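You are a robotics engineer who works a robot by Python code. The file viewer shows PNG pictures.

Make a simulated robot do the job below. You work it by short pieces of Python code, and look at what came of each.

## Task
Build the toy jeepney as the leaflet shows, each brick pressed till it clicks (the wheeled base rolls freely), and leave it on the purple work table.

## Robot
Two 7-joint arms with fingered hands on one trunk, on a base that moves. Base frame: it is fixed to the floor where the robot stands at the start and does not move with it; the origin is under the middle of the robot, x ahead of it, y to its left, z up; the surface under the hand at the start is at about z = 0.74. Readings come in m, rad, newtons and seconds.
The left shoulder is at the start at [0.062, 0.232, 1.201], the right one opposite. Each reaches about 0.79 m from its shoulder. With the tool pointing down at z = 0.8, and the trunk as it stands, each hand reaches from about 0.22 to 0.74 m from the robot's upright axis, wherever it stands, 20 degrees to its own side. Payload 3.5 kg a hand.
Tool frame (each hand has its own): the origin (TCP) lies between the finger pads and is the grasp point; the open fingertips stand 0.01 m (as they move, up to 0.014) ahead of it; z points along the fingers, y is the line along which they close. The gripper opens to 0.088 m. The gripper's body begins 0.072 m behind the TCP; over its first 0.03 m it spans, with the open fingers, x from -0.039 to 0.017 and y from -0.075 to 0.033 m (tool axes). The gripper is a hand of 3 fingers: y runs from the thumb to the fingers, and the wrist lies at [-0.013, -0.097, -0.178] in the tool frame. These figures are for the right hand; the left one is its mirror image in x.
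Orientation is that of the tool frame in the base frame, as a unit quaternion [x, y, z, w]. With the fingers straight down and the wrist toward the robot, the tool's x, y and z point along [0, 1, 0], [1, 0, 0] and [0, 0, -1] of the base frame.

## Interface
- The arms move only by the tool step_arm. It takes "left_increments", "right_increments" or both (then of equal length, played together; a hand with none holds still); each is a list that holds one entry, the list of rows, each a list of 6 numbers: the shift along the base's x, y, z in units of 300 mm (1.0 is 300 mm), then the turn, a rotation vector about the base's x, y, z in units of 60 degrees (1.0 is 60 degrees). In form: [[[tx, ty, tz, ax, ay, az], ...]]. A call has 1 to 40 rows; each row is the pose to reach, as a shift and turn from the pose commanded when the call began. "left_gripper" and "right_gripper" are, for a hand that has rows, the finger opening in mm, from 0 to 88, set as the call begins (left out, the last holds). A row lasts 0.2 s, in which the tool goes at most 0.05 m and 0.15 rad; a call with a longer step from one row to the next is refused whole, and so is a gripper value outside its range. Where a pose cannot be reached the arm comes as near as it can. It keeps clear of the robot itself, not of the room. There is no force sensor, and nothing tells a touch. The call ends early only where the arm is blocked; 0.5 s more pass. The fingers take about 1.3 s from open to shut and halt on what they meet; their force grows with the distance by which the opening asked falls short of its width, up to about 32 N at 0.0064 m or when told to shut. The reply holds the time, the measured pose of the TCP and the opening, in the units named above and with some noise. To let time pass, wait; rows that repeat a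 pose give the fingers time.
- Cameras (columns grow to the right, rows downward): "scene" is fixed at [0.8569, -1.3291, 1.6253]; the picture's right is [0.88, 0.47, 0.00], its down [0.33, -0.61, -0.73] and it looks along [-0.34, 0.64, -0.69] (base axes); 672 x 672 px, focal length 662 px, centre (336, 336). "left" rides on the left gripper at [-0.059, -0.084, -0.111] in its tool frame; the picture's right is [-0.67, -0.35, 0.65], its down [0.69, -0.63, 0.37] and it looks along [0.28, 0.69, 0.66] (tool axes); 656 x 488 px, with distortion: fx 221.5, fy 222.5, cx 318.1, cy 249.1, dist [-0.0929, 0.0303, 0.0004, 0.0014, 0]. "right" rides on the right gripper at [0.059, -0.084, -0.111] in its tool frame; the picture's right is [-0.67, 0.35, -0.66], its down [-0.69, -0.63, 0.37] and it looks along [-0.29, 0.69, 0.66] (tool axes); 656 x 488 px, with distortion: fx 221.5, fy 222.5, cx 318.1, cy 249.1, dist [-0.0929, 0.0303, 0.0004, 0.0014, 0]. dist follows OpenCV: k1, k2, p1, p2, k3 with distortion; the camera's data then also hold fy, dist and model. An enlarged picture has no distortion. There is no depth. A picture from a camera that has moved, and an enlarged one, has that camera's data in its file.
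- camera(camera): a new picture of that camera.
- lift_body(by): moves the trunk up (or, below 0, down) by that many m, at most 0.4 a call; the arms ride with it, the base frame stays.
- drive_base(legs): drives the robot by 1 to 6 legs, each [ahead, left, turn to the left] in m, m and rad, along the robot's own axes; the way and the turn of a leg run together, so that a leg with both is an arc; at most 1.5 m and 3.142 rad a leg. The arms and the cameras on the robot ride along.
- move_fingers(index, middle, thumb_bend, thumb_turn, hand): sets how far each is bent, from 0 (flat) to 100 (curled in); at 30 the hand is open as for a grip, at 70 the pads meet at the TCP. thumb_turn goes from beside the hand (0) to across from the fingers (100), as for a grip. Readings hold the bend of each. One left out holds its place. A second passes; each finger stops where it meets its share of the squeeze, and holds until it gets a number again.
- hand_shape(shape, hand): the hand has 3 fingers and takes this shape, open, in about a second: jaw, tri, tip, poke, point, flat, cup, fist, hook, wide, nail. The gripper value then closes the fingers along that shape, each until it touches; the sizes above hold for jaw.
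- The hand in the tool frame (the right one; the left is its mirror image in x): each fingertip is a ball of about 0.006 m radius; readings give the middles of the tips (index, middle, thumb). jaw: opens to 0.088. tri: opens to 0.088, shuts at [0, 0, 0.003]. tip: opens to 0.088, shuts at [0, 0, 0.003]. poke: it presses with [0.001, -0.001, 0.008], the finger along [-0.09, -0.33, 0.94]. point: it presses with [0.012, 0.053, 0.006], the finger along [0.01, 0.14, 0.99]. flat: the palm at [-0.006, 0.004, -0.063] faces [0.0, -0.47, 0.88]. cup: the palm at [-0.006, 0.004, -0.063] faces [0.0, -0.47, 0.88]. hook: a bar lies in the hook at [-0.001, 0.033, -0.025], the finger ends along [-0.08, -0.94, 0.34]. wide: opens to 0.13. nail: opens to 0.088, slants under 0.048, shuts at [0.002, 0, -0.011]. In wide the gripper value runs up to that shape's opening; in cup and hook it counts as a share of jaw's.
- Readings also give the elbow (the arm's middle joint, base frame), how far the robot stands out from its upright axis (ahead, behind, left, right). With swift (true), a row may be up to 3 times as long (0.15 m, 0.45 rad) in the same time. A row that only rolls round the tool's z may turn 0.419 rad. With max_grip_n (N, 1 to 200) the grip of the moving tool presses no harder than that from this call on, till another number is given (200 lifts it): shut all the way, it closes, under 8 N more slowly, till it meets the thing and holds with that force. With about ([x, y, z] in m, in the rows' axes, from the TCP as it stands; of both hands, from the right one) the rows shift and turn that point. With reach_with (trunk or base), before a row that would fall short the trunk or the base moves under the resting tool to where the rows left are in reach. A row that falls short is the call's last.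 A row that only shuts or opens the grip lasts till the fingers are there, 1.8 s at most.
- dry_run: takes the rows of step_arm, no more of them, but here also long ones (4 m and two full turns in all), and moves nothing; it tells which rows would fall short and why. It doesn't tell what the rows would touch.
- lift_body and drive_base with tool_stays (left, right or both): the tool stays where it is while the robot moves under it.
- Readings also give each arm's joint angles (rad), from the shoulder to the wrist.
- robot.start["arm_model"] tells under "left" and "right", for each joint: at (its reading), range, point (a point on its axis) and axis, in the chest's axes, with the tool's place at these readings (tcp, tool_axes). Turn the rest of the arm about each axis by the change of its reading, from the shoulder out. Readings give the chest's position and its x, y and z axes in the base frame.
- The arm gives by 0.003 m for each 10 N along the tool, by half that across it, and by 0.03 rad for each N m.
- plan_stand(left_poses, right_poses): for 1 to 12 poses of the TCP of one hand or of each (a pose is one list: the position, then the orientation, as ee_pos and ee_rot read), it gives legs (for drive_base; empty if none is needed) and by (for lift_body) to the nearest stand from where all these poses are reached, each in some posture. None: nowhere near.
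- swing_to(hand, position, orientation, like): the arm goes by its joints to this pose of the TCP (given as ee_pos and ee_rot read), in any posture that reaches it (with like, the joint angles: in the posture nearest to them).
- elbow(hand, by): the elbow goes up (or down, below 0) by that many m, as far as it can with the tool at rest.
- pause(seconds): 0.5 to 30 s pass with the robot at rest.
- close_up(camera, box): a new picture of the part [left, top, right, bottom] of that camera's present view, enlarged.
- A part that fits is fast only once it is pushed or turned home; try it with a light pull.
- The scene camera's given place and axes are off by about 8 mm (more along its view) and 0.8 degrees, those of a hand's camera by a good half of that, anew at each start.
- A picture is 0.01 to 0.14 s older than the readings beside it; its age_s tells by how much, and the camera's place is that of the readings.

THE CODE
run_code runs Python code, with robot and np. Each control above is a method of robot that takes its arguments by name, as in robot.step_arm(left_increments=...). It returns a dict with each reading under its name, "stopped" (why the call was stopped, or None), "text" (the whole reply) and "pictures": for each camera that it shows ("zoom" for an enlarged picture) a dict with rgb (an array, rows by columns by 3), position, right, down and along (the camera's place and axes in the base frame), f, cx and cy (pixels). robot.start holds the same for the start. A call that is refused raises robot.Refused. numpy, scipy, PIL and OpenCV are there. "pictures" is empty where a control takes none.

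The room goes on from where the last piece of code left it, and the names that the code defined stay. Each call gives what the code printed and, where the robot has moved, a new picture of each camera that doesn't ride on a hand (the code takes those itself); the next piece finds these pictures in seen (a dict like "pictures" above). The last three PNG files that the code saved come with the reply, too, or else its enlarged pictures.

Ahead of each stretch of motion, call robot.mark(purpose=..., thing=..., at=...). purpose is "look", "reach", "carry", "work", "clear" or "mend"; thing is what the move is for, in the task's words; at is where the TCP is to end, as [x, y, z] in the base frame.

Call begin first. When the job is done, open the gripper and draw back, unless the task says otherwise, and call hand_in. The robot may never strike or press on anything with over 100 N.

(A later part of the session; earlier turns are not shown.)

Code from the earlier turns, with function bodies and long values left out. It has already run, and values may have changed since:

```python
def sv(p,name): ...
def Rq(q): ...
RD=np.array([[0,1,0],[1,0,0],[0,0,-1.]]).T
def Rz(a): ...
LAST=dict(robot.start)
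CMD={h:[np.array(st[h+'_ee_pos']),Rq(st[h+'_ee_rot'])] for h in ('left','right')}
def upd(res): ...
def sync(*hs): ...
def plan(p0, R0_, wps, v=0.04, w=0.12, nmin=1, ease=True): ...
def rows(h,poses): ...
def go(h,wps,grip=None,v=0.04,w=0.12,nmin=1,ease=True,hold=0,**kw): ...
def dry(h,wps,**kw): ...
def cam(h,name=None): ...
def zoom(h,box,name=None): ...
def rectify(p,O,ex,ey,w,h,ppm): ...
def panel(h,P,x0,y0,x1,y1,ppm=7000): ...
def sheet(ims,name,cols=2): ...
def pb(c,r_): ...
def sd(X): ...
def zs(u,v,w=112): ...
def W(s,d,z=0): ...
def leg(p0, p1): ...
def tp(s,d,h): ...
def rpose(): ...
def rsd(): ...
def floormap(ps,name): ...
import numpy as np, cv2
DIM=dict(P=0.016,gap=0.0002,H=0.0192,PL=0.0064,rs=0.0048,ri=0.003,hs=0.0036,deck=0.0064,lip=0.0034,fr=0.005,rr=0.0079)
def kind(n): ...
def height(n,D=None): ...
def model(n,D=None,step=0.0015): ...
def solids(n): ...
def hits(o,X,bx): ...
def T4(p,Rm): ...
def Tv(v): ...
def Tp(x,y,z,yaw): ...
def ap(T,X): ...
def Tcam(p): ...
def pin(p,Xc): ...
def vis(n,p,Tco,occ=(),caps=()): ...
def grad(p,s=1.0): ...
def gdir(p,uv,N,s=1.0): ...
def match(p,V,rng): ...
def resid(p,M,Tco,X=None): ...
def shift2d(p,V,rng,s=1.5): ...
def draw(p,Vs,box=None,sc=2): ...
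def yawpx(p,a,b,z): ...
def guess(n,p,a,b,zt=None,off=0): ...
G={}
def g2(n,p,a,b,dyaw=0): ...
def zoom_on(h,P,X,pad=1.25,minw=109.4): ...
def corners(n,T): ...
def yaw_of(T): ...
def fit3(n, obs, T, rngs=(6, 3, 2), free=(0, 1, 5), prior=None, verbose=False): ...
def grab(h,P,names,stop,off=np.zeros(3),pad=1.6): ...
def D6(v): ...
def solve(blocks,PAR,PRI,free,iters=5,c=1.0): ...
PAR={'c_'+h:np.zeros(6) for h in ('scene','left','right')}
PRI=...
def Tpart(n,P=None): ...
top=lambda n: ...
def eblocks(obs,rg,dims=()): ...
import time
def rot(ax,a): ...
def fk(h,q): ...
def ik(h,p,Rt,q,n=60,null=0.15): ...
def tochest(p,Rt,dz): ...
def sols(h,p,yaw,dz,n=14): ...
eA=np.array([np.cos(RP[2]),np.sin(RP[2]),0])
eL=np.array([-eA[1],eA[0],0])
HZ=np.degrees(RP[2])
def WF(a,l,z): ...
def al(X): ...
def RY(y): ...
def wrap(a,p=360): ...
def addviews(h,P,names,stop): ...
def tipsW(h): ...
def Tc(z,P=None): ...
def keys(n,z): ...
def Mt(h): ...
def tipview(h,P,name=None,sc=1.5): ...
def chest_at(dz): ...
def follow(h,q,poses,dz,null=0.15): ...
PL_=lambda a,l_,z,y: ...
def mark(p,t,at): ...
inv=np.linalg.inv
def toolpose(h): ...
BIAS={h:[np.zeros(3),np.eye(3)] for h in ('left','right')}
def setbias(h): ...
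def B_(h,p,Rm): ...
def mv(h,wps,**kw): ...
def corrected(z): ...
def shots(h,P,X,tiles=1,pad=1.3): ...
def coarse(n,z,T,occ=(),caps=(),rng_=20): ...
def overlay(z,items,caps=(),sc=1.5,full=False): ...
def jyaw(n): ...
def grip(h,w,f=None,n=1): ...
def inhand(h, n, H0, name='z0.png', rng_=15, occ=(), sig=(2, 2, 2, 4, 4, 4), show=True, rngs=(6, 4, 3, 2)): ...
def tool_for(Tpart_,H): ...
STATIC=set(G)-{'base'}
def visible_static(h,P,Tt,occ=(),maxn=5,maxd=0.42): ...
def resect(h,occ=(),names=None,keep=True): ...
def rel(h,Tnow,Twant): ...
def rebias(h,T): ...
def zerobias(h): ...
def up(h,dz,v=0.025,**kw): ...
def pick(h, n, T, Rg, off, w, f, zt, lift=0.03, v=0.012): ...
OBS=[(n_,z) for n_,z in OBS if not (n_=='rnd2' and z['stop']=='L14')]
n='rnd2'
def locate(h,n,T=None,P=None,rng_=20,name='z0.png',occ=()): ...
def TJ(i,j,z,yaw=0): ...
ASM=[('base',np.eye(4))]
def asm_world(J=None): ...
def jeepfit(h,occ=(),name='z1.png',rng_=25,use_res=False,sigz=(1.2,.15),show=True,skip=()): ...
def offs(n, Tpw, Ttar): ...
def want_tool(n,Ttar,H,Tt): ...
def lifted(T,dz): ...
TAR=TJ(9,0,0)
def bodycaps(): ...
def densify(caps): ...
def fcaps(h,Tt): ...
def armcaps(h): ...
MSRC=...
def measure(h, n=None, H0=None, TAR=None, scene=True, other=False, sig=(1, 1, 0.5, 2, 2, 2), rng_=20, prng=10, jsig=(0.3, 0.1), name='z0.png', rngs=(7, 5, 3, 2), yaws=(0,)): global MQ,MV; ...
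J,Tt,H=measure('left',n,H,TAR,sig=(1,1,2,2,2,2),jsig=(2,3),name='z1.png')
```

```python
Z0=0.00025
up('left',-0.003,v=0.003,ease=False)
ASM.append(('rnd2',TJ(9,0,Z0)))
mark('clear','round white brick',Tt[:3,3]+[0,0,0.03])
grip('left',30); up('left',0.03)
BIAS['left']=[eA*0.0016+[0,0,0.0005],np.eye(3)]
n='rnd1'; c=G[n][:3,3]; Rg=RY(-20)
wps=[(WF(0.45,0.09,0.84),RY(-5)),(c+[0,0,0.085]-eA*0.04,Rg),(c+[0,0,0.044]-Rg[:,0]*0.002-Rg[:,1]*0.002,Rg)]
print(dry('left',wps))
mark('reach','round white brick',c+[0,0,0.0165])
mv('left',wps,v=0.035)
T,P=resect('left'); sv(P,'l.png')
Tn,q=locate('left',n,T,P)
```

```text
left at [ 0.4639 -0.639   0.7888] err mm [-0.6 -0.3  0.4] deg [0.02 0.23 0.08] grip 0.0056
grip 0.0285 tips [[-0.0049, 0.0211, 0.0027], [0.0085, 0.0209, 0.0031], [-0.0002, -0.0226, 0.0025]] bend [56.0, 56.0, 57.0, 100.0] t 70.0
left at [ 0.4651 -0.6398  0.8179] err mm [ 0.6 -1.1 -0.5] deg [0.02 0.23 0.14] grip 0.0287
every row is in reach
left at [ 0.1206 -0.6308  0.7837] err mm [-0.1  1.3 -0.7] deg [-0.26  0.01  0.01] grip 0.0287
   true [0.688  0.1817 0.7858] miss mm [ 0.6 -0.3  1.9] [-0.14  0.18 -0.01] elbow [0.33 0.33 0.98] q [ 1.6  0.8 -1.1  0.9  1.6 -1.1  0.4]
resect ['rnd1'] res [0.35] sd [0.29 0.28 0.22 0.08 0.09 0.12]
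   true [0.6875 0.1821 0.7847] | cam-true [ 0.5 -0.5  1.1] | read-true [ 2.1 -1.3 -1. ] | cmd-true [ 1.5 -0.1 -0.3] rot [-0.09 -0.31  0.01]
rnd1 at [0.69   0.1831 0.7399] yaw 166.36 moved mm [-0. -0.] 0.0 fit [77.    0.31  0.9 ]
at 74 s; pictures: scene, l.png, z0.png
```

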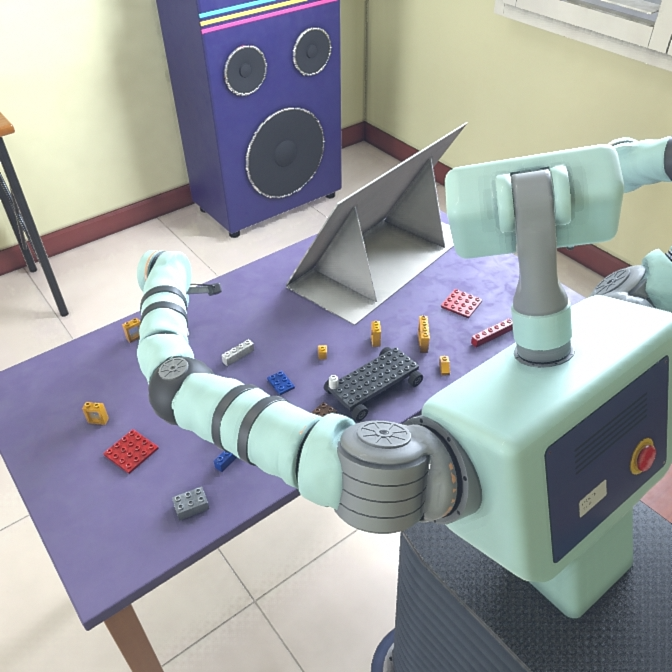

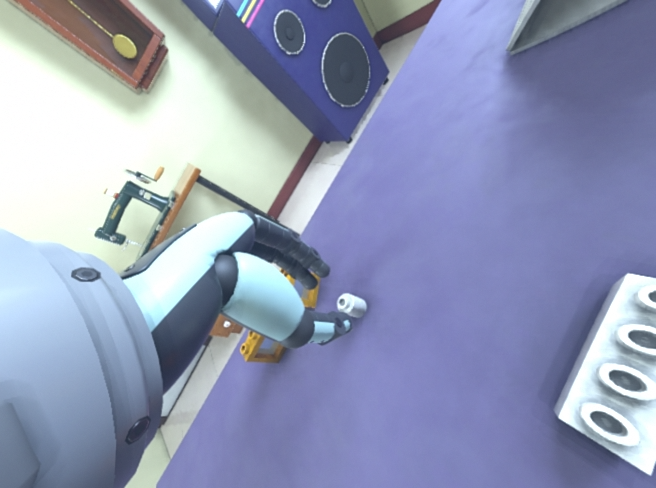

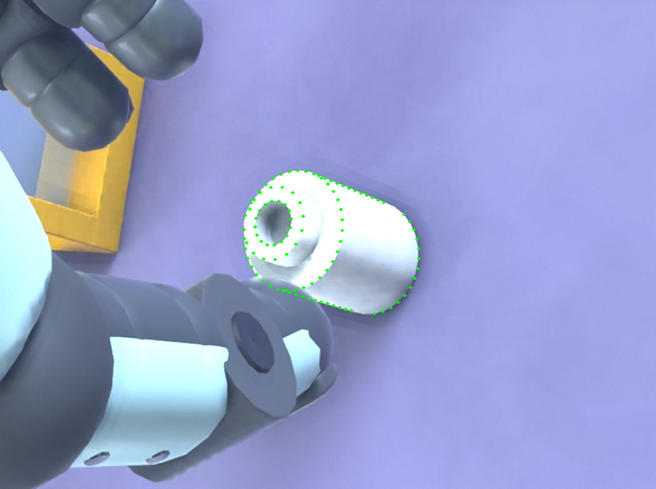

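```python
G[n]=Tn; STATIC.discard(n)
Tw=pick('left',n,T,Rg,(0.0015,0.0015),30,20,0.0165)
grip('left',0,14)
HELD=inv(Tw)@G[n]
H,z=inhand('left',n,HELD,sig=(2,2,.7,3,3,0.01)); HELD=H
TAR=TJ(9,3,Z0); Ttar=G['base']@TAR; Rp=RY(0); pt=Ttar[:3,3]-Rp@HELD[:3,3]
mark('carry','round white brick',pt)
wps=[(Tw[:3,3]+[0,0,0.03]-eA*0.005,Rg),(WF(0.60,0.17,0.83),RY(-15)),(pt+[0,0,0.05]+eA*0.03+eL*0.02,Rp),(pt+[0,0,0.012],Rp)]
t=dry('left',wps+[(pt,Rp)]); print(t)
assert 'every' in t and 0.005<LAST['left_grip_width']<0.02
mv('left',wps,v=0.035)
J,Tt,H=measure('left',n,HELD,TAR,name='z1.png')
```

```text
left at [ 0.1199 -0.6309  0.7561] err mm [-0.2  1.1  0.1] deg [-0.12  0.16 -0.09] grip 0.0287
grip 0.0077 tips [[-0.0047, 0.0084, 0.0026], [0.01, 0.0109, 0.0034], [-0.001, -0.0098, 0.0014]] bend [67.0, 66.0, 66.0, 100.0] t 76.7
rnd1 in hand: change mm/deg [ 1.01  0.8  -0.39  0.83  0.38 -0.  ] sd [0.11 0.17 0.23 0.17 0.14 0.01] fit 40 0.24 0.98
every row is in reach
left at [ 0.509  -0.6589  0.8012] err mm [ 1.  -1.3  0.6] deg [ 0.13 -0.19  0.08] grip 0.0094
   true [0.3226 0.0515 0.8018] miss mm [ 1.1 -1.1  1.8] [ 0.1   0.02 -0.1 ] elbow [0.34 0.32 1.06] q [ 1.9  0.8 -1.6  2.5  1.6 -2.   2.8]
jeep [ 0.3465 -0.0159  0.7717] yaw 89.49 moved [-0.45  1.11  0.04 -0.01  0.02  0.02] q [0.9  0.72] |  lj:554/562,0.39 lj:724/747,0.30 lj:502/529,0.32 lp:31/40,0.31 sj:189/223,0.16 sp:72/75,0.31
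   tool [0.3209 0.0527 0.801 ] cmd-true [ 2.1  -0.13 -0.39] cmd-read [ 1.43 -0.84 -0.64]
   in hand [ 2.96  2.52 15.5 ] change [ 0.73  0.32 -0.6  -0.23 -2.07 -0.  ] sd [0.05 0.07 0.09 0.15 0.1  0.01]
   >> rnd1 off mm [-0.6  -0.36 13.46] deg [0.47 1.76 0.  ]
at 81 s; pictures: scene, z0.png, z1.png
```

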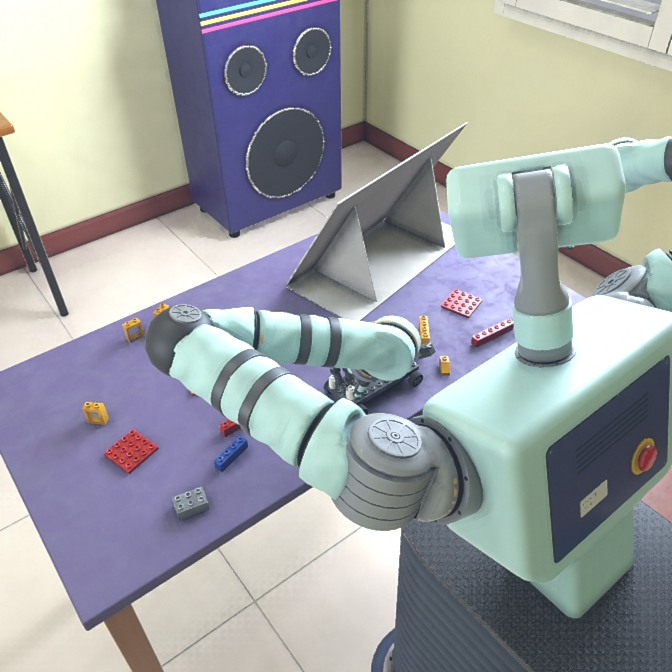

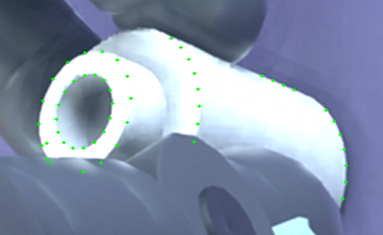

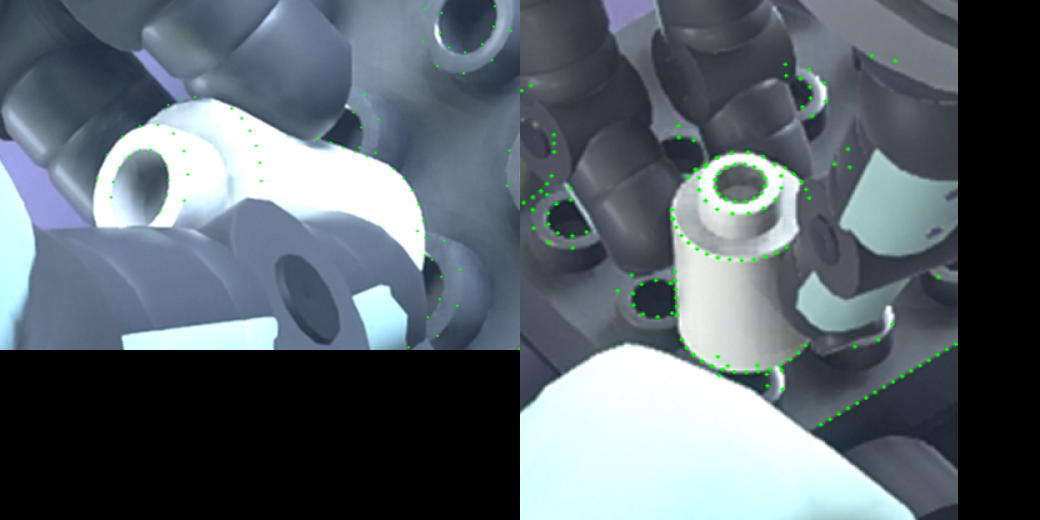

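```python
def insert(h,n,J,Tt,H,TAR,z1=0.0055,z2=0.0006,**kw):
    assert MQ[0]>0.6 and MQ[1]>0.45, MQ
    w1=rel(h,Tt,want_tool(n,lifted(J@TAR,z1),H,Tt)); w2=rel(h,Tt,want_tool(n,lifted(J@TAR,z2),H,Tt))
    ps=plan(*CMD[h],[w1],0.005,0.03,nmin=2,ease=False)+plan(*w1,[w2],0.002,0.03,ease=False)
    res=upd(robot.step_arm(**{h+'_increments':[rows(h,ps)]},**kw)); CMD[h]=[w2[0].copy(),w2[1].copy()]
    print('grip',LAST[h+'_grip_width'],'q',np.round(LAST[h+'_joint angles'],2))
mark('work','round white brick',want_tool(n,J@TAR,H,Tt)[:3,3])
insert('left',n,J,Tt,H,TAR)
J,Tt,H=measure('left',n,H,TAR,sig=(1,1,1,2,2,2),jsig=(.5,.5))
```

```text
grip 0.0094 q [ 1.91  0.75 -1.61  2.46  1.58 -2.07  2.87]
jeep [ 0.3464 -0.0159  0.7718] yaw 89.44 moved [-0.11  0.07  0.14  0.13 -0.13 -0.05] q [0.9  0.71] |  lj:538/551,0.38 lj:709/743,0.31 lj:473/506,0.32 lp:33/45,0.28 sj:40/63,0.43 sp:54/56,0.26
   tool [0.3202 0.0526 0.788 ] cmd-true [ 2.31  0.09 -0.43] cmd-read [ 1.05  0.31 -1.02]
   in hand [ 3.46  2.74 15.03] change [ 0.28  0.23 -0.48  0.06  1.32  0.  ] sd [0.05 0.08 0.1  0.18 0.11 0.01]
   >> rnd1 off mm [ 0.22 -0.13  0.94] deg [-0.08 -1.36  0.  ]
at 82 s; pictures: scene, z0.png
```

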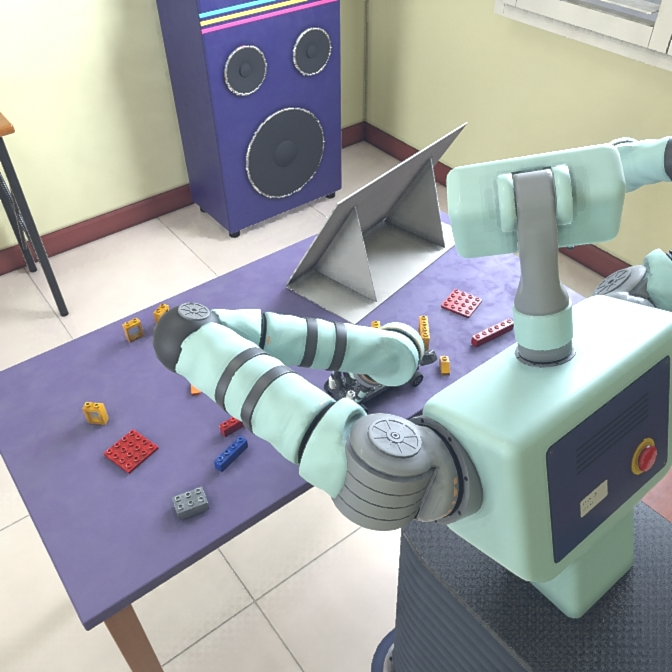

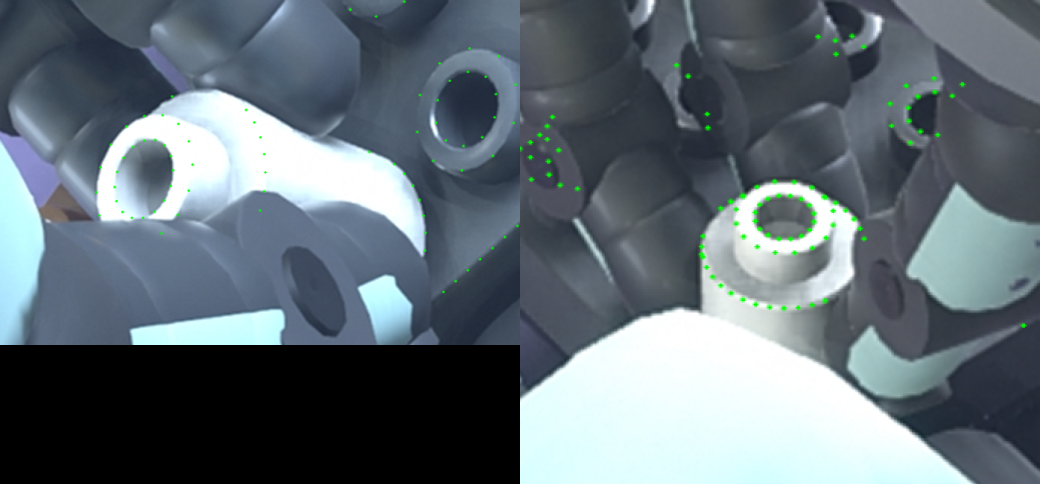

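```python
up('left',-0.0042,v=0.0015,ease=False)
J,Tt,H=measure('left',n,H,TAR,sig=(1,1,2,2,2,2),jsig=(1,1.5))
up('left',0.007,v=0.0035,ease=False)
J,Tt,H=measure('left',n,H,TAR,sig=(1,1,2,2,2,2),jsig=(2,3),name='z1.png')
```

```text
left at [ 0.5083 -0.6586  0.7861] err mm [-0.1 -0.7  2.7] deg [ 0.06  0.3  -0.02] grip 0.0096
jeep [ 0.3474 -0.0152  0.7717] yaw 89.45 moved [ 1.    0.64 -0.01 -0.05  0.1   0.02] q [0.91 0.64] |  lj:533/544,0.37 lj:721/745,0.30 lj:484/505,0.31 lp:35/50,0.32 sp:29/53,0.85
   tool [0.3216 0.0533 0.786 ] cmd-true [ 0.99 -0.63 -2.57] cmd-read [ 0.18 -0.71 -2.72]
   in hand [ 3.66  2.85 14.77] change [ 0.39  0.08 -0.26 -0.19 -1.16  0.  ] sd [0.13 0.19 0.25 0.18 0.15 0.01]
   >> rnd1 off mm [ 0.45 -0.54 -0.57] deg [-0.36 -0.23  0.  ]
left at [ 0.5086 -0.6582  0.7905] err mm [ 0.2 -0.3  0.1] deg [-0.07  0.08 -0.02] grip 0.009
jeep [ 0.3465 -0.0154  0.7736] yaw 89.33 moved [-0.92 -0.13  1.94  1.09  0.26 -0.12] q [0.9  0.69] |  lj:544/557,0.37 lj:704/733,0.29 lj:469/494,0.31 lp:36/49,0.21 sj:41/74,0.24 sp:51/54,0.20
   tool [0.3206 0.053  0.7906] cmd-true [ 1.91 -0.27 -0.26] cmd-read [ 0.3  -0.23 -0.12]
   in hand [ 3.64  2.67 15.43] change [-0.23 -0.21  0.66 -0.18  1.3   0.  ] sd [0.05 0.08 0.1  0.16 0.1  0.01]
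   >> rnd1 off mm [ 0.23 -0.2   0.  ] deg [-0.62 -0.51  0.  ]
at 84 s; pictures: scene, z0.png, z1.png
```

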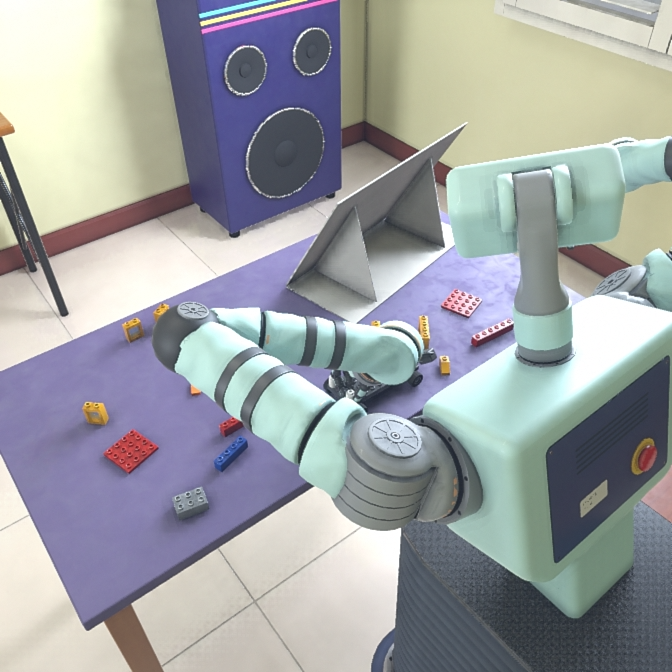

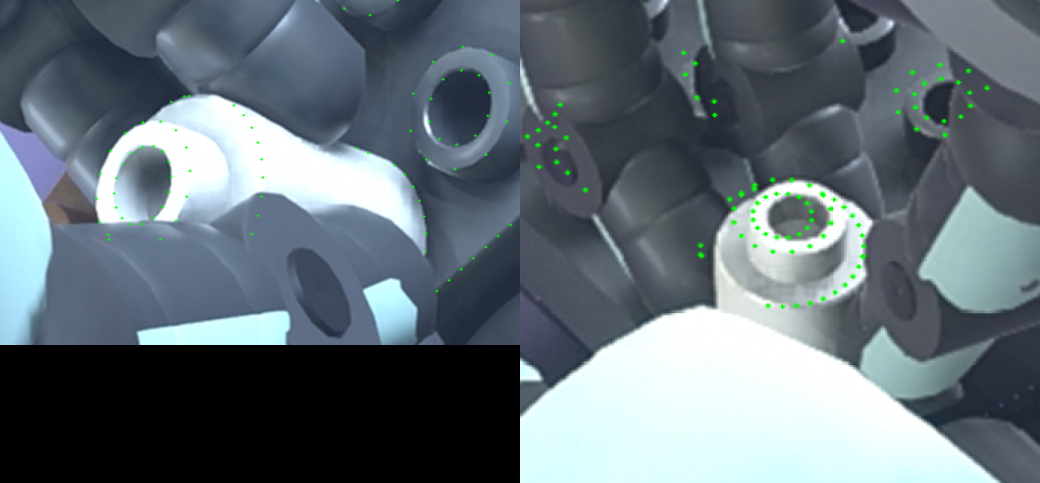

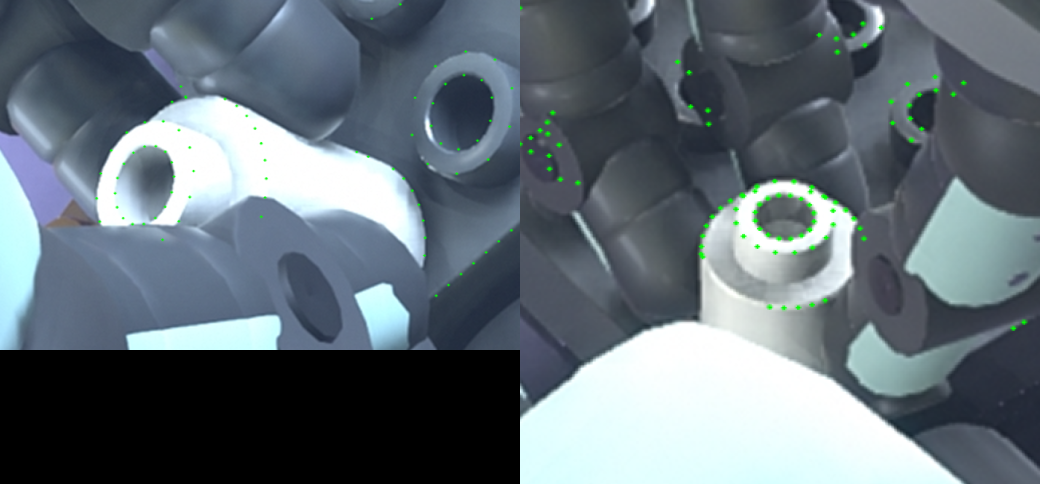

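```python
MSRC=MSRC.replace("            sg=solve(B,Q,PR,list(Q),5,c=max(1.5,rg/2))","            sg=solve(B,Q,PR,list(Q),5,c=max(1.5,rg/2))")
MSRC=MSRC.replace("    def kk(v):","    for c in ('scene',oh):\n        if sum(len(visv(v)['X']) for v in views if v['cam']==c and v['role']=='j')<150: views[:]=[v for v in views if v['cam']!=c]\n    def kk(v):")
exec(MSRC)
up('left',-0.003,v=0.003,ease=False)
ASM.append(('rnd1',TJ(9,3,Z0)))
mark('clear','round white brick',Tt[:3,3]+[0,0,0.03])
grip('left',28); up('left',0.032)
def GT(x,y,z,psi): return T4([x,y,z],Rz(psi)@RD)
def hyaw(T): return wrap(np.degrees(np.arctan2(T[1,1],T[0,1]))-HZ)
def pr(T,dz=0,da=0,dl=0): return (T[:3,3]+[0,0,dz]+eA*da+eL*dl,T[:3,:3])
n='slope1'; GP=GT(-0.0065,0.0005,0.0163,-90); Tg=G[n]@GP; print(hyaw(Tg))
TAR=TJ(7.5,0,Z0); Tpl=G['base']@TAR@GP
wps=[(WF(0.41,0.04,0.83),RY(-65)),pr(Tg,0.05),pr(Tg,0.028)]
print(dry('left',wps+[pr(Tg),pr(Tg,0.05),(WF(0.41,0.04,0.83),RY(-65)),pr(Tpl,0.03),pr(Tpl)]))
```

```text
left at [ 0.5086 -0.6586  0.7886] err mm [ 0.2 -0.7  1.2] deg [ 0.03  0.14 -0.02] grip 0.0091
grip 0.027 tips [[-0.0062, 0.0199, 0.0034], [0.0106, 0.0207, 0.003], [0.0005, -0.0198, 0.0021]] bend [57.0, 57.0, 57.0, 100.0] t 86.2
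left at [ 0.509 -0.657  0.821] err mm [0.6 0.9 1.6] deg [-0.07  0.08 -0.02] grip 0.0272
-127.8742130083375
every row is in reach
at 87 s; pictures: scene
```

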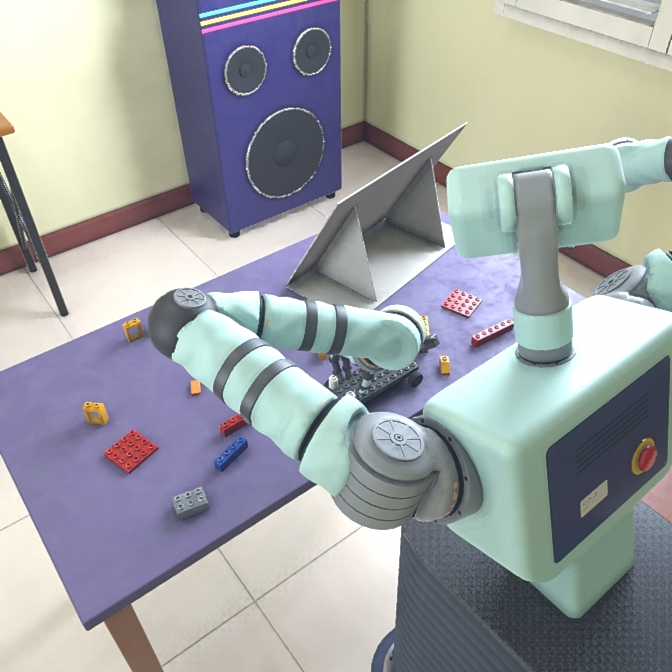

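```python
BIAS['left']=[eA*0.0016+[0,0,0.0],np.eye(3)]
mark('reach','yellow slope',Tg[:3,3])
mv('left',wps,grip=30,v=0.035,w=0.13)
T,P=resect('left',asm_world()); sv(P,'l.png')
Tn,q=locate('left',n,T,P)
```

```text
left at [ 0.3917 -0.5588  0.7854] err mm [ 2.  -1.7  1.2] deg [ 0.18 -0.37 -0.07] grip 0.0291
   true [0.4702 0.0073 0.7854] miss mm [0.4 0.3 1.3] [ 0.31 -0.27 -0.05] elbow [0.35 0.29 0.96] q [ 1.6  0.6 -1.1  1.2  2.5 -1.7 -0.8]
resect ['bplate', 'brown', 'slope2'] res [0.5, 0.39, 0.32] sd [0.11 0.08 0.11 0.03 0.04 0.01]
   true [0.4703 0.008  0.7838] | cam-true [-0.1 -0.7  1.6] | read-true [-1.4 -0.3  1.6] | cmd-true [ 1.1 -1.   0.3] rot [-0.05 -0.09 -0.01]
slope1 at [0.4748 0.0027 0.7399] yaw -36.86 moved mm [0.1 0.1] 1.02 fit [120.     0.39   0.78]
at 92 s; pictures: scene, l.png, z0.png
```

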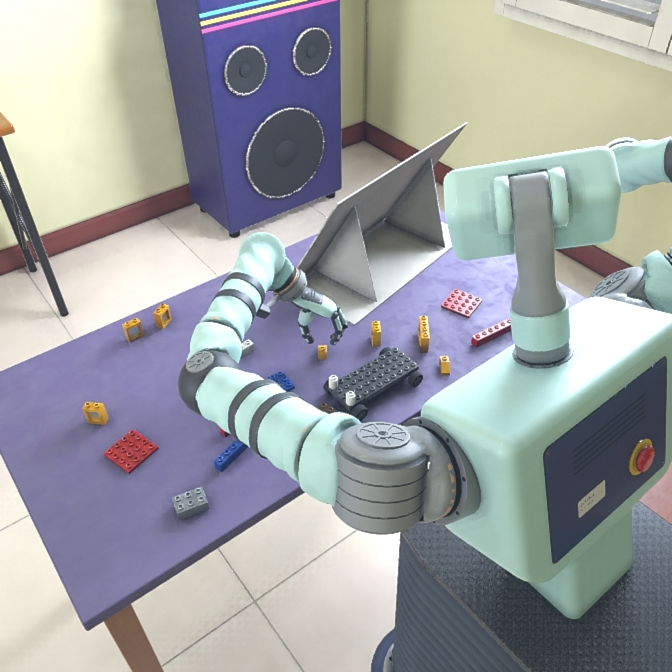

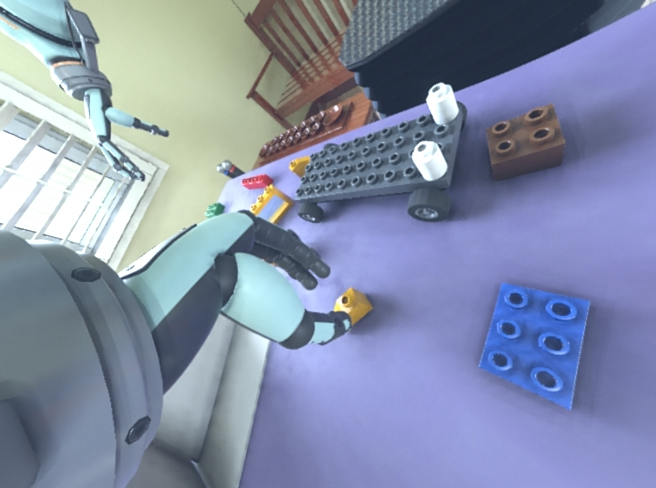

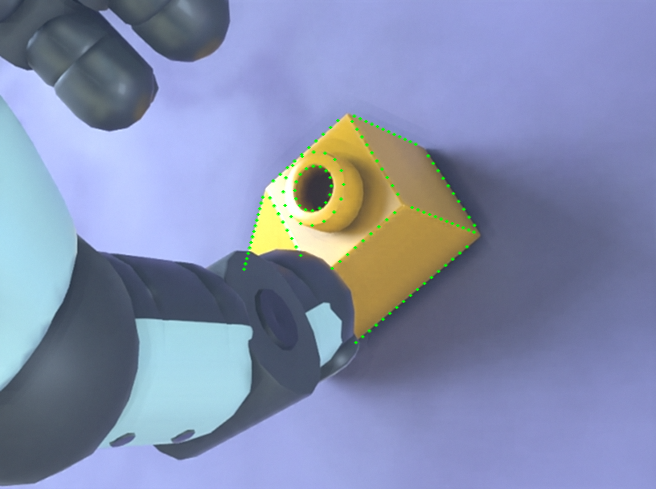

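```python
def bundle(dims=(),rgs=(2.5,2)):
    for rg in rgs:
        if dims: PAR['dim']=np.zeros(len(dims))
        B=eblocks(OBS,rg,dims); sg=solve(B,PAR,PRI,list(PAR),3,c=1.5)
        rr=np.concatenate([b[1](PAR) for b in B])*0.5
        for i,d_ in enumerate(dims): DIM[d_]+=PAR['dim'][i]*1e-3
        PAR.pop('dim',None)
        print(rg,len(rr),np.median(abs(rr)).round(3),{d_:round(float(DIM[d_]*1e3),2) for d_ in dims})
    for k in ('c_scene','c_left','c_right','w_left','w_right','zt','zb'): print(k,PAR[k].round(2),sg[k].round(2))
    for m in STATIC: G[m]=Tpart(m)
PRI['zt']=(np.array([740.]),0.3)
# dimensions from the close views only
near=[(m,z) for m,z in OBS if z['cam']!='scene' and np.linalg.norm(Tc(z)[:3,3]-Tpart(m)[:3,3])<0.26]; print(len(near))
dims=('gap','H','PL','rs','ri','hs','lip'); P2={k:v.copy() for k,v in PAR.items()}; 
PAR['dim']=np.zeros(len(dims)); B=eblocks(near,2.5,dims); fr=['dim']+sorted({'p_'+m for m,z in near})+sorted({'n_'+z['stop'] for m,z in near})
solve(B,PAR,PRI,fr,4,c=1.5); print({d_:round(float(DIM[d_]*1e3+PAR['dim'][i]),2) for i,d_ in enumerate(dims)})
PAR.clear(); PAR.update(P2)
bundle()
```

```text
22
{'gap': 0.48, 'H': 19.08, 'PL': 6.76, 'rs': 4.64, 'ri': 2.92, 'hs': 4.22, 'lip': 6.82}
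2.5 32095 0.268 {}
2 31807 0.263 {}
c_scene [-0.99  1.21 -1.34  0.78 -0.88  0.18] [1.51 1.03 1.08 0.01 0.03 0.03]
c_left [-1.01 -2.83 -1.76  0.35 -0.23  0.12] [0.7  0.48 0.71 0.04 0.04 0.04]
c_right [-0.94 -1.99 -2.25 -0.06  0.01 -0.15] [0.75 0.44 0.75 0.06 0.05 0.06]
w_left [ 1.23 -1.02  0.11] [1.41 1.41 0.98]
w_right [-1.22  1.08  0.04] [1.41 1.41 0.98]
zt [739.99] [0.3]
zb [31.67] [0.07]
at 92 s; pictures: none, as the robot has not moved
```

```python
DIM.update(H=0.0191,PL=0.0063,ri=0.0029,hs=0.0042,rs=0.00465,lip=0.0068); Z0=0.0001
ASM=[('base',np.eye(4)),('rnd2',TJ(9,0,Z0)),('rnd1',TJ(9,3,Z0))]
T,P=resect('left',asm_world(),keep=False); Tn,q=locate('left',n,T,P)
def grasp(h,n,T,Tn,GP,f,v=0.012,sig=(2,2,.7,3,3,3)):
    G[n]=Tn; STATIC.discard(n); Tw=Tn@GP
    go(h,[rel(h,T,Tw)],v=v); grip(h,0,f)
    H,z=inhand(h,n,inv(GP),sig=sig); return Tw,H
Tw,HELD=grasp('left',n,T,Tn,GP,20)
TAR=TJ(7.5,0,Z0); Tpl=G['base']@TAR@GP
assert 0.010<LAST['left_grip_width']<0.019
mark('carry','yellow slope',Tpl[:3,3])
wps=[pr(Tw,0.035),(WF(0.43,0.02,0.825),RY(-65)),pr(Tpl,0.04),pr(Tpl,0.013)]
mv('left',wps,v=0.035,w=0.13)
J,Tt,H=measure('left',n,HELD,TAR,name='z1.png')
```

```text
resect ['bplate', 'brown', 'slope2'] res [0.44, 0.32, 0.25] sd [0.1  0.08 0.1  0.03 0.04 0.01]
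   true [0.4702 0.0077 0.7841] | cam-true [-0.1 -0.5  1.4] | read-true [-1.3 -0.   1.3] | cmd-true [ 1.3 -0.7  0.1] rot [-0.03 -0.09  0.01]
slope1 at [0.4748 0.0027 0.74  ] yaw -36.78 moved mm [0.1 0.1] 1.08 fit [120.     0.45   0.8 ]
left at [ 0.3899 -0.5579  0.7558] err mm [-0.3 -1.3 -0.6] deg [-0.14  0.02  0.14] grip 0.0291
grip 0.0095 tips [[-0.0052, 0.0077, 0.0041], [0.0093, 0.0105, 0.0027], [0.0006, -0.0135, 0.0015]] bend [67.0, 66.0, 63.0, 100.0] t 93.9
slope1 in hand: change mm/deg [-0.78 -1.2  -0.77  1.    0.54  4.63] sd [0.06 0.1  0.14 0.12 0.09 0.12] fit 85 0.35 0.88
Traceback (most recent call last):
  File "code61", line 10, in <module>
    assert 0.010<LAST['left_grip_width']<0.019
           ^^^^^^^^^^^^^^^^^^^^^^^^^^^^^^^^^^^
AssertionError
at 94 s; pictures: scene, z0.png
```

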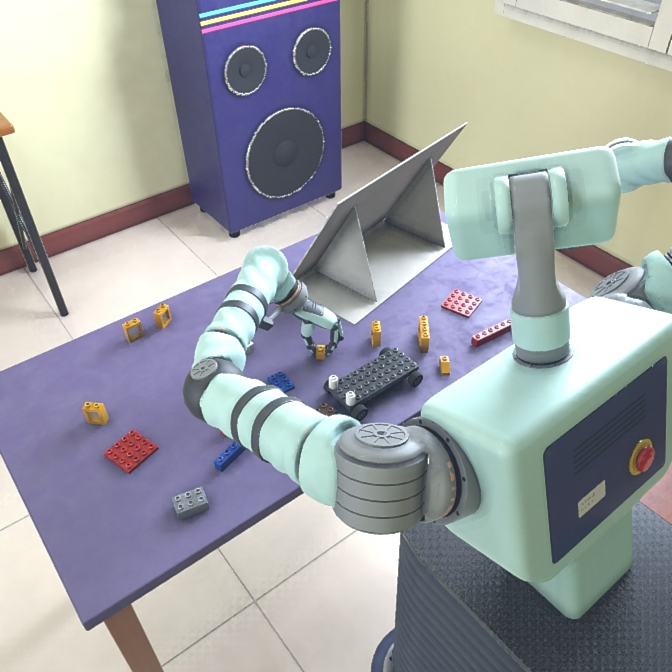

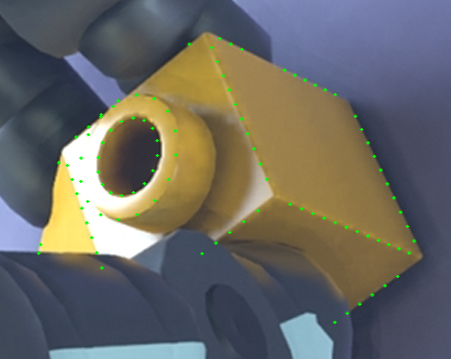

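```python
def level(T): return T4(T[:3,3],RY(hyaw(T)))
Tpl=G['base']@TAR@inv(HELD)
mark('carry','yellow slope',Tpl[:3,3])
wps=[pr(Tw,0.035),(WF(0.43,0.02,0.825),RY(-65)),pr(Tpl,0.04),pr(Tpl,0.013)]
mv('left',wps,v=0.035,w=0.13)
J,Tt,H=measure('left',n,HELD,TAR,name='z1.png',sig=(1.5,1.5,.7,3,3,4))
```

```text
left at [ 0.4707 -0.6148  0.8025] err mm [-1.1 -0.9  2.1] deg [-0.04  0.28  0.06] grip 0.0062
   true [0.3727 0.0267 0.8022] miss mm [ 0.7 -0.1  1.8] [-0.05  0.27 -0.02] elbow [0.34 0.3  1.06] q [ 2.   0.7 -1.6  2.3  1.6 -2.   2.7]
jeep [ 0.3468 -0.014   0.7716] yaw 89.46 moved [ 0.3   1.39 -0.06  0.03  0.02  0.13] q [0.92 0.34] |  lj:586/597,0.28 lj:795/826,0.33 lj:587/621,0.34 lp:51/100,0.57 sj:932/998,0.20 sp:106/115,0.42
   tool [0.3724 0.0264 0.802 ] cmd-true [ 1.15  0.33 -1.58] cmd-read [-0.61 -1.28 -2.1 ]
   in hand [ 6.06 -0.97 14.88] change [-0.68  0.01 -0.59  0.69  5.54 -0.24] sd [0.05 0.06 0.08 0.11 0.2  0.18]
   >> slope1 off mm [-1.47 -0.2  15.28] deg [ 0.83 -5.64  0.17]
at 99 s; pictures: scene, z1.png
```

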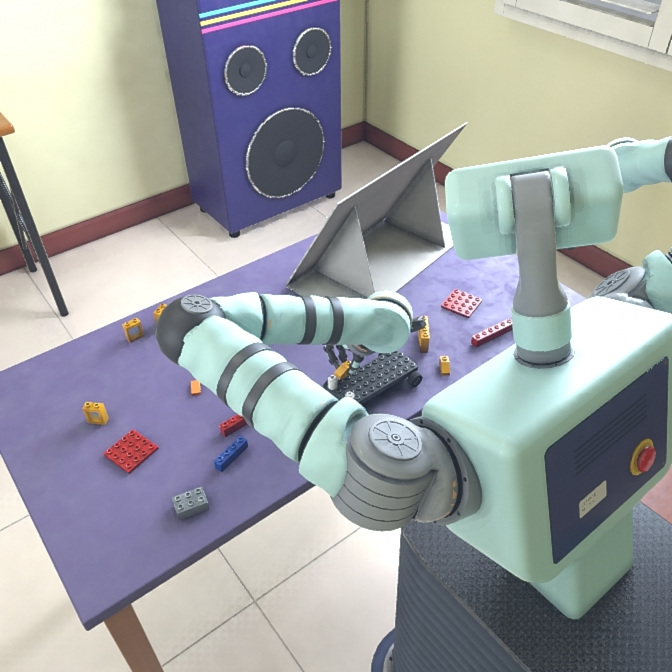

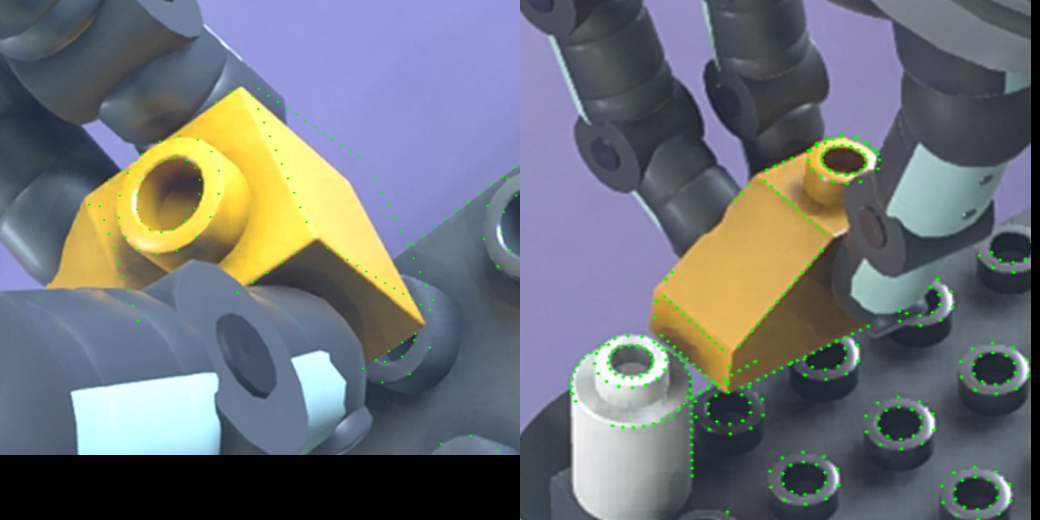

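```python
MSRC=MSRC.replace("    ql,sg=best[:2]; Q.update(best[2])\n","""    ql,sg=best[:2]; Q.update(best[2])
    for v,M in zip(views,best[3]): v['M']=M
    if n and qual('p')<POK:
        pv=[v for v in views if v['role']=='p']; Q0={k:v.copy() for k,v in Q.items()}; bq=(-1,)
        def pq(): return np.mean([(abs(resid(v['z'],v['M'],Ox(v,Q)))<1).sum()/v['M']['n'] if v['M'] is not None else 0 for v in pv])
        starts=[Q0['p']]+[np.r_[Q0['p'][:3],b+np.array(e)] for b in (Q0['p'][3:],) for e in [(0,0,5),(0,0,-5),(0,5,0),(0,-5,0),(5,0,0),(-5,0,0),(0,5,5),(0,5,-5),(0,-5,5),(0,-5,-5),(0,10,0),(0,-10,0),(0,0,10),(0,0,-10)]]
        PR2=dict(PR); PR2['p']=(np.zeros(6),np.maximum(PR['p'][1],[2,2,1.5,8,8,8 if kind(n)[2]!='rnd' else .01]))
        for p0 in starts:
            Q['p']=p0.copy(); v=[v for v in pv if v['cam']==h][0]; V=visv(v)
            if len(V['X'])<15: continue
            d,_=shift2d(v['z'],V,20,2.0); X=V['X'].mean(0)[None]; t=pin(v['z'],ap(Ox(v,Q),X))[0]+d
            solve([(['p'],(lambda Q_:(pin(v['z'],ap(Ox(v,Q_),X))[0]-t)),False)],Q,{'p':(Q['p'].copy(),np.array([3,3,1,.05,.05,.05]))},['p'],4)
            for rg in (12,8,5,3,2):
                B=[]
                for v in pv:
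                    M=match(v['z'],visv(v),rg if v['cam']!='scene' else max(2,rg*.5)); v['M']=None
                    if M is None or len(M['X'])<10: continue
                    v['M']=M; B.append((['p'],(lambda Q_,v=v,M=M:resid(v['z'],M,Ox(v,Q_))*M['w']/0.5),True))
                s2=solve(B,Q,PR2,['p'],4,c=max(1.5,rg/2))
            q_=pq()
            if q_>bq[0]: bq=(q_,Q['p'].copy(),[v['M'] for v in views],s2)
            if q_>POK+.05: break
        if bq[0]>=0: Q['p']=bq[1]; best=best[:3]+(bq[2],); sg=dict(sg,**bq[3])
""")
POK=0.62; exec(MSRC); t0=time.time()
J,Tt,H=measure('left',n,H,TAR,name='z1.png',sig=(1.5,1.5,.7,3,3,4)); print(LAST['left_fingertips'],LAST['left_bend'],time.time()-t0)
```

```text
jeep [ 0.3468 -0.014   0.7716] yaw 89.47 moved [ 0.04 -0.05 -0.1   0.02  0.02  0.  ] q [0.91 0.78] |  lj:585/598,0.28 lj:789/823,0.31 lj:572/618,0.33 lp:85/94,0.33 sj:931/997,0.19 sp:107/111,0.19
   tool [0.3725 0.0264 0.8019] cmd-true [ 1.1   0.39 -1.53] cmd-read [-0.61 -1.28 -2.1 ]
   in hand [ 8.05 -1.46 13.89] change [ 1.1  -0.45 -0.85 -0.26  5.49 -3.18] sd [0.02 0.03 0.03 0.13 0.07 0.09]
   >> slope1 off mm [ 0.46  0.45 16.24] deg [  1.17 -11.03   3.5 ]
[[-0.0052, 0.0077, 0.0041], [0.0099, 0.0081, 0.0036], [-0.0002, -0.0126, 0.0028]] [66.0, 68.0, 64.0, 100.0] 15.998711824417114
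at 99 s; pictures: z1.png
```

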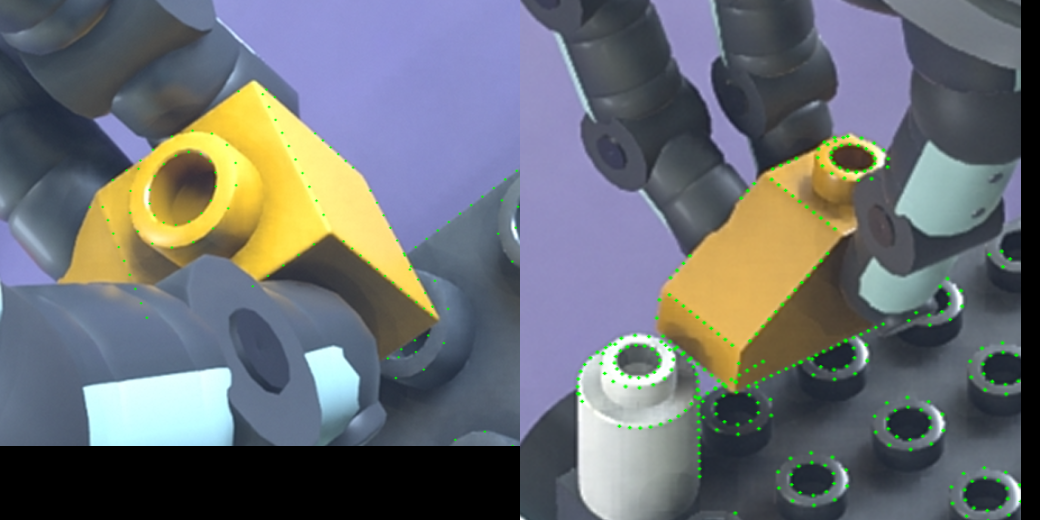

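```python
mark('mend','yellow slope',Tt[:3,3]-J[:3,0]*0.003)
go('left',[(CMD['left'][0]-J[:3,0]*0.0032+[0,0,0.001],CMD['left'][1])],v=0.002,ease=False)
J,Tt,H=measure('left',n,H,TAR,name='z1.png',sig=(1.5,1.5,1,3,5,4)); print(LAST['left_fingertips'],LAST['left_bend'])
```

```text
left at [ 0.4723 -0.6116  0.8032] err mm [-0.8 -0.7  1.8] deg [-0.2   0.31 -0.1 ] grip 0.0065
jeep [ 0.3468 -0.0167  0.7716] yaw 89.45 moved [ 0.02 -2.62 -0.08  0.01  0.04 -0.02] q [0.91 0.79] |  lj:598/609,0.28 lj:788/829,0.29 lj:567/609,0.35 lp:81/99,0.27 sj:948/1017,0.19 sp:109/112,0.25
   tool [0.3728 0.0237 0.8022] cmd-true [ 0.78 -0.12 -0.82] cmd-read [-0.43 -0.91 -1.8 ]
   in hand [ 8.01 -1.48 13.98] change [ 0.12 -0.04  0.05 -0.22 -0.91 -0.53] sd [0.03 0.05 0.07 0.11 0.07 0.09]
   >> slope1 off mm [ 0.38  0.24 16.46] deg [  1.   -10.18   4.03]
[[-0.0038, 0.0076, 0.0038], [0.0094, 0.0093, 0.0027], [-0.0002, -0.0126, 0.0028]] [66.0, 68.0, 64.0, 100.0]
at 99 s; pictures: scene, z1.png
```

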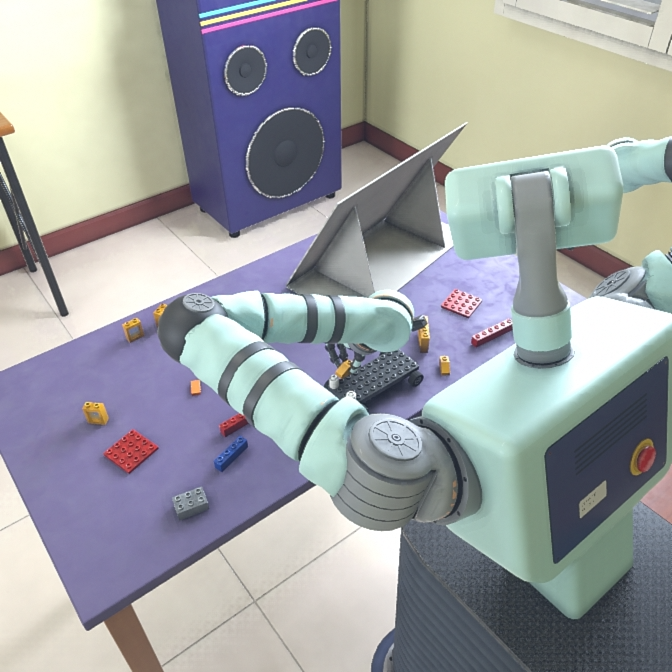

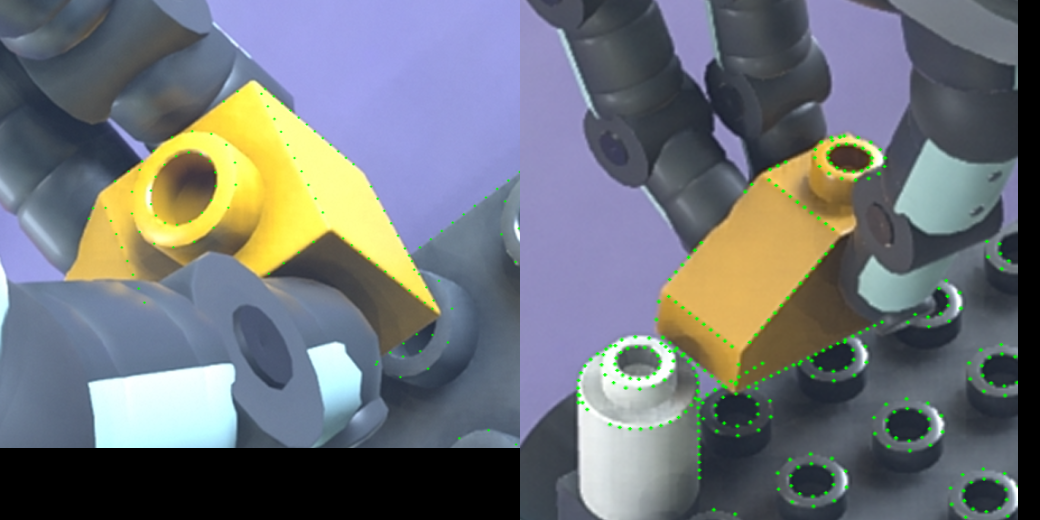

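```python
def shifted(T,J,dx=0,dy=0,dz=0): T=T.copy(); T[:3,3]+=J[:3,0]*dx+J[:3,1]*dy+[0,0,dz]; return T
Tw=want_tool(n,shifted(J@TAR,J,-0.004,0,0.022),H,Tt)
print(dry('left',[rel('left',Tt,Tw),rel('left',Tt,lifted(Tw,-0.025))]))
go('left',[(CMD['left'][0]+[0,0,0.006],CMD['left'][1]),rel('left',Tt,Tw)],v=0.003,w=0.06,ease=False)
J,Tt,H=measure('left',n,H,TAR,name='z1.png',sig=(1.5,1.5,1,3,5,4)); print(LAST['left_fingertips'],LAST['left_bend'],LAST['left_joint angles'])
```

```text
every row is in reach
left at [ 0.4747 -0.6097  0.8086] err mm [ 0.5 -0.3  0.5] deg [0.2  0.16 0.06] grip 0.0063
jeep [ 0.3468 -0.0171  0.7716] yaw 89.43 moved [ 0.   -0.46 -0.13 -0.03  0.05 -0.01] q [0.93 0.77] |  lj:594/603,0.33 lj:823/849,0.29 lj:583/623,0.30 lp:80/92,0.40 sj:1072/1156,0.21 sp:58/59,0.24
   tool [0.3723 0.0214 0.8083] cmd-true [ 0.78  0.32 -0.21] cmd-read [ 0.52 -0.07 -0.46]
   in hand [ 6.8  -1.37 15.01] change [-0.08  0.1   0.89 -0.14 -6.88 -0.25] sd [0.02 0.03 0.05 0.11 0.08 0.08]
   >> slope1 off mm [-5.47 -0.16 20.66] deg [-0.3  7.2  0.2]
[[-0.0038, 0.0076, 0.0038], [0.0094, 0.0093, 0.0027], [-0.0007, -0.0131, 0.0024]] [66.0, 67.0, 64.0, 100.0] [1.829, 0.855, -1.484, 2.361, 1.347, -1.794, 2.632]
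at 101 s; pictures: scene, z1.png
```

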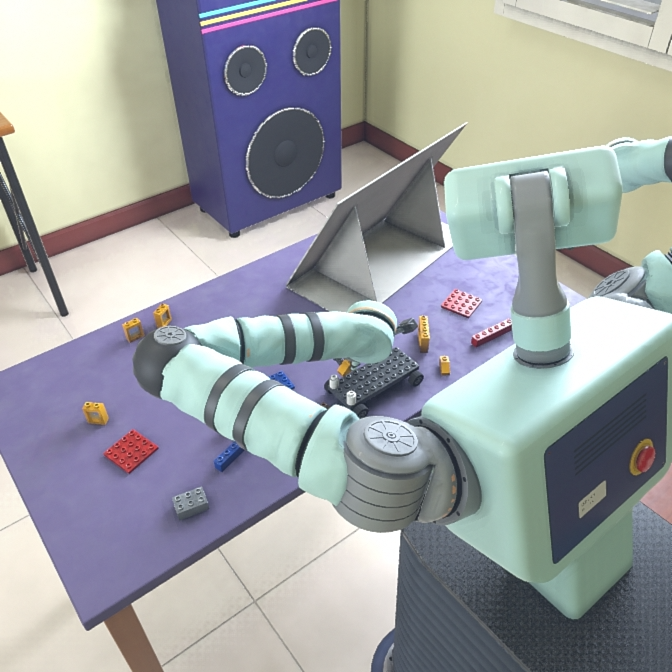

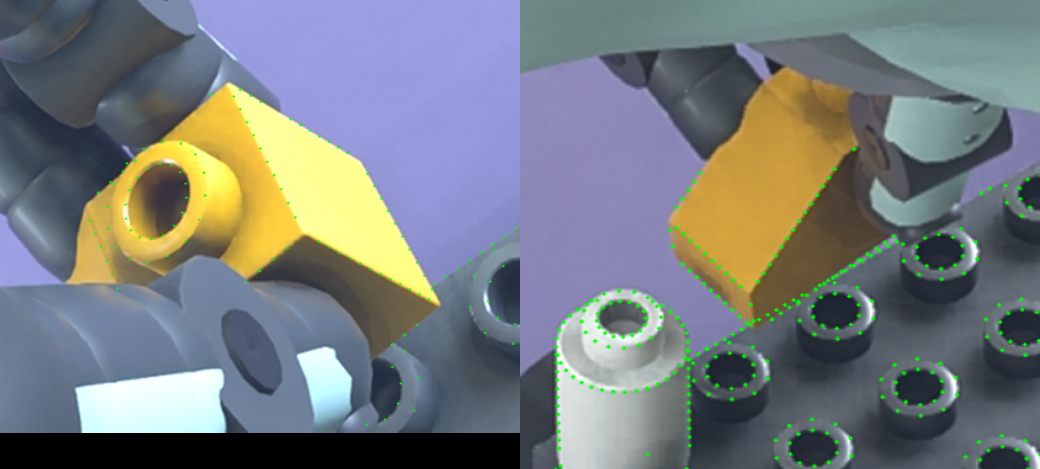

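```python
mark('carry','yellow slope',want_tool(n,J@TAR,H,Tt)[:3,3])
go('left',[rel('left',Tt,want_tool(n,shifted(J@TAR,J,-0.004,0,0.017),H,Tt)),rel('left',Tt,want_tool(n,shifted(J@TAR,J,-0.0022,0,0.007),H,Tt))],v=0.005,w=0.07,ease=False)
J,Tt,H=measure('left',n,H,TAR,name='z1.png',sig=(1,1,1,2,2,2))
```

```text
left at [ 0.4745 -0.6122  0.7937] err mm [ 0.7 -1.6 -0.2] deg [ 0.14  0.12 -0.16] grip 0.006
jeep [ 0.3469 -0.0172  0.7715] yaw 89.46 moved [ 0.05 -0.05 -0.18  0.01  0.    0.03] q [0.93 0.72] |  lj:583/593,0.30 lj:742/767,0.31 lj:525/562,0.37 lp:89/97,0.27 sj:884/961,0.22 sp:95/104,0.13
   tool [0.3713 0.023  0.7935] cmd-true [ 1.71 -0.07  0.36] cmd-read [ 1.23 -1.17  0.17]
   in hand [ 6.83 -1.31 15.37] change [ 0.23  0.21  0.35  0.96 -1.17  0.75] sd [0.03 0.05 0.07 0.11 0.09 0.09]
   >> slope1 off mm [-1.74  0.92  6.09] deg [ 1.08  1.12 -1.09]
at 102 s; pictures: scene, z1.png
```

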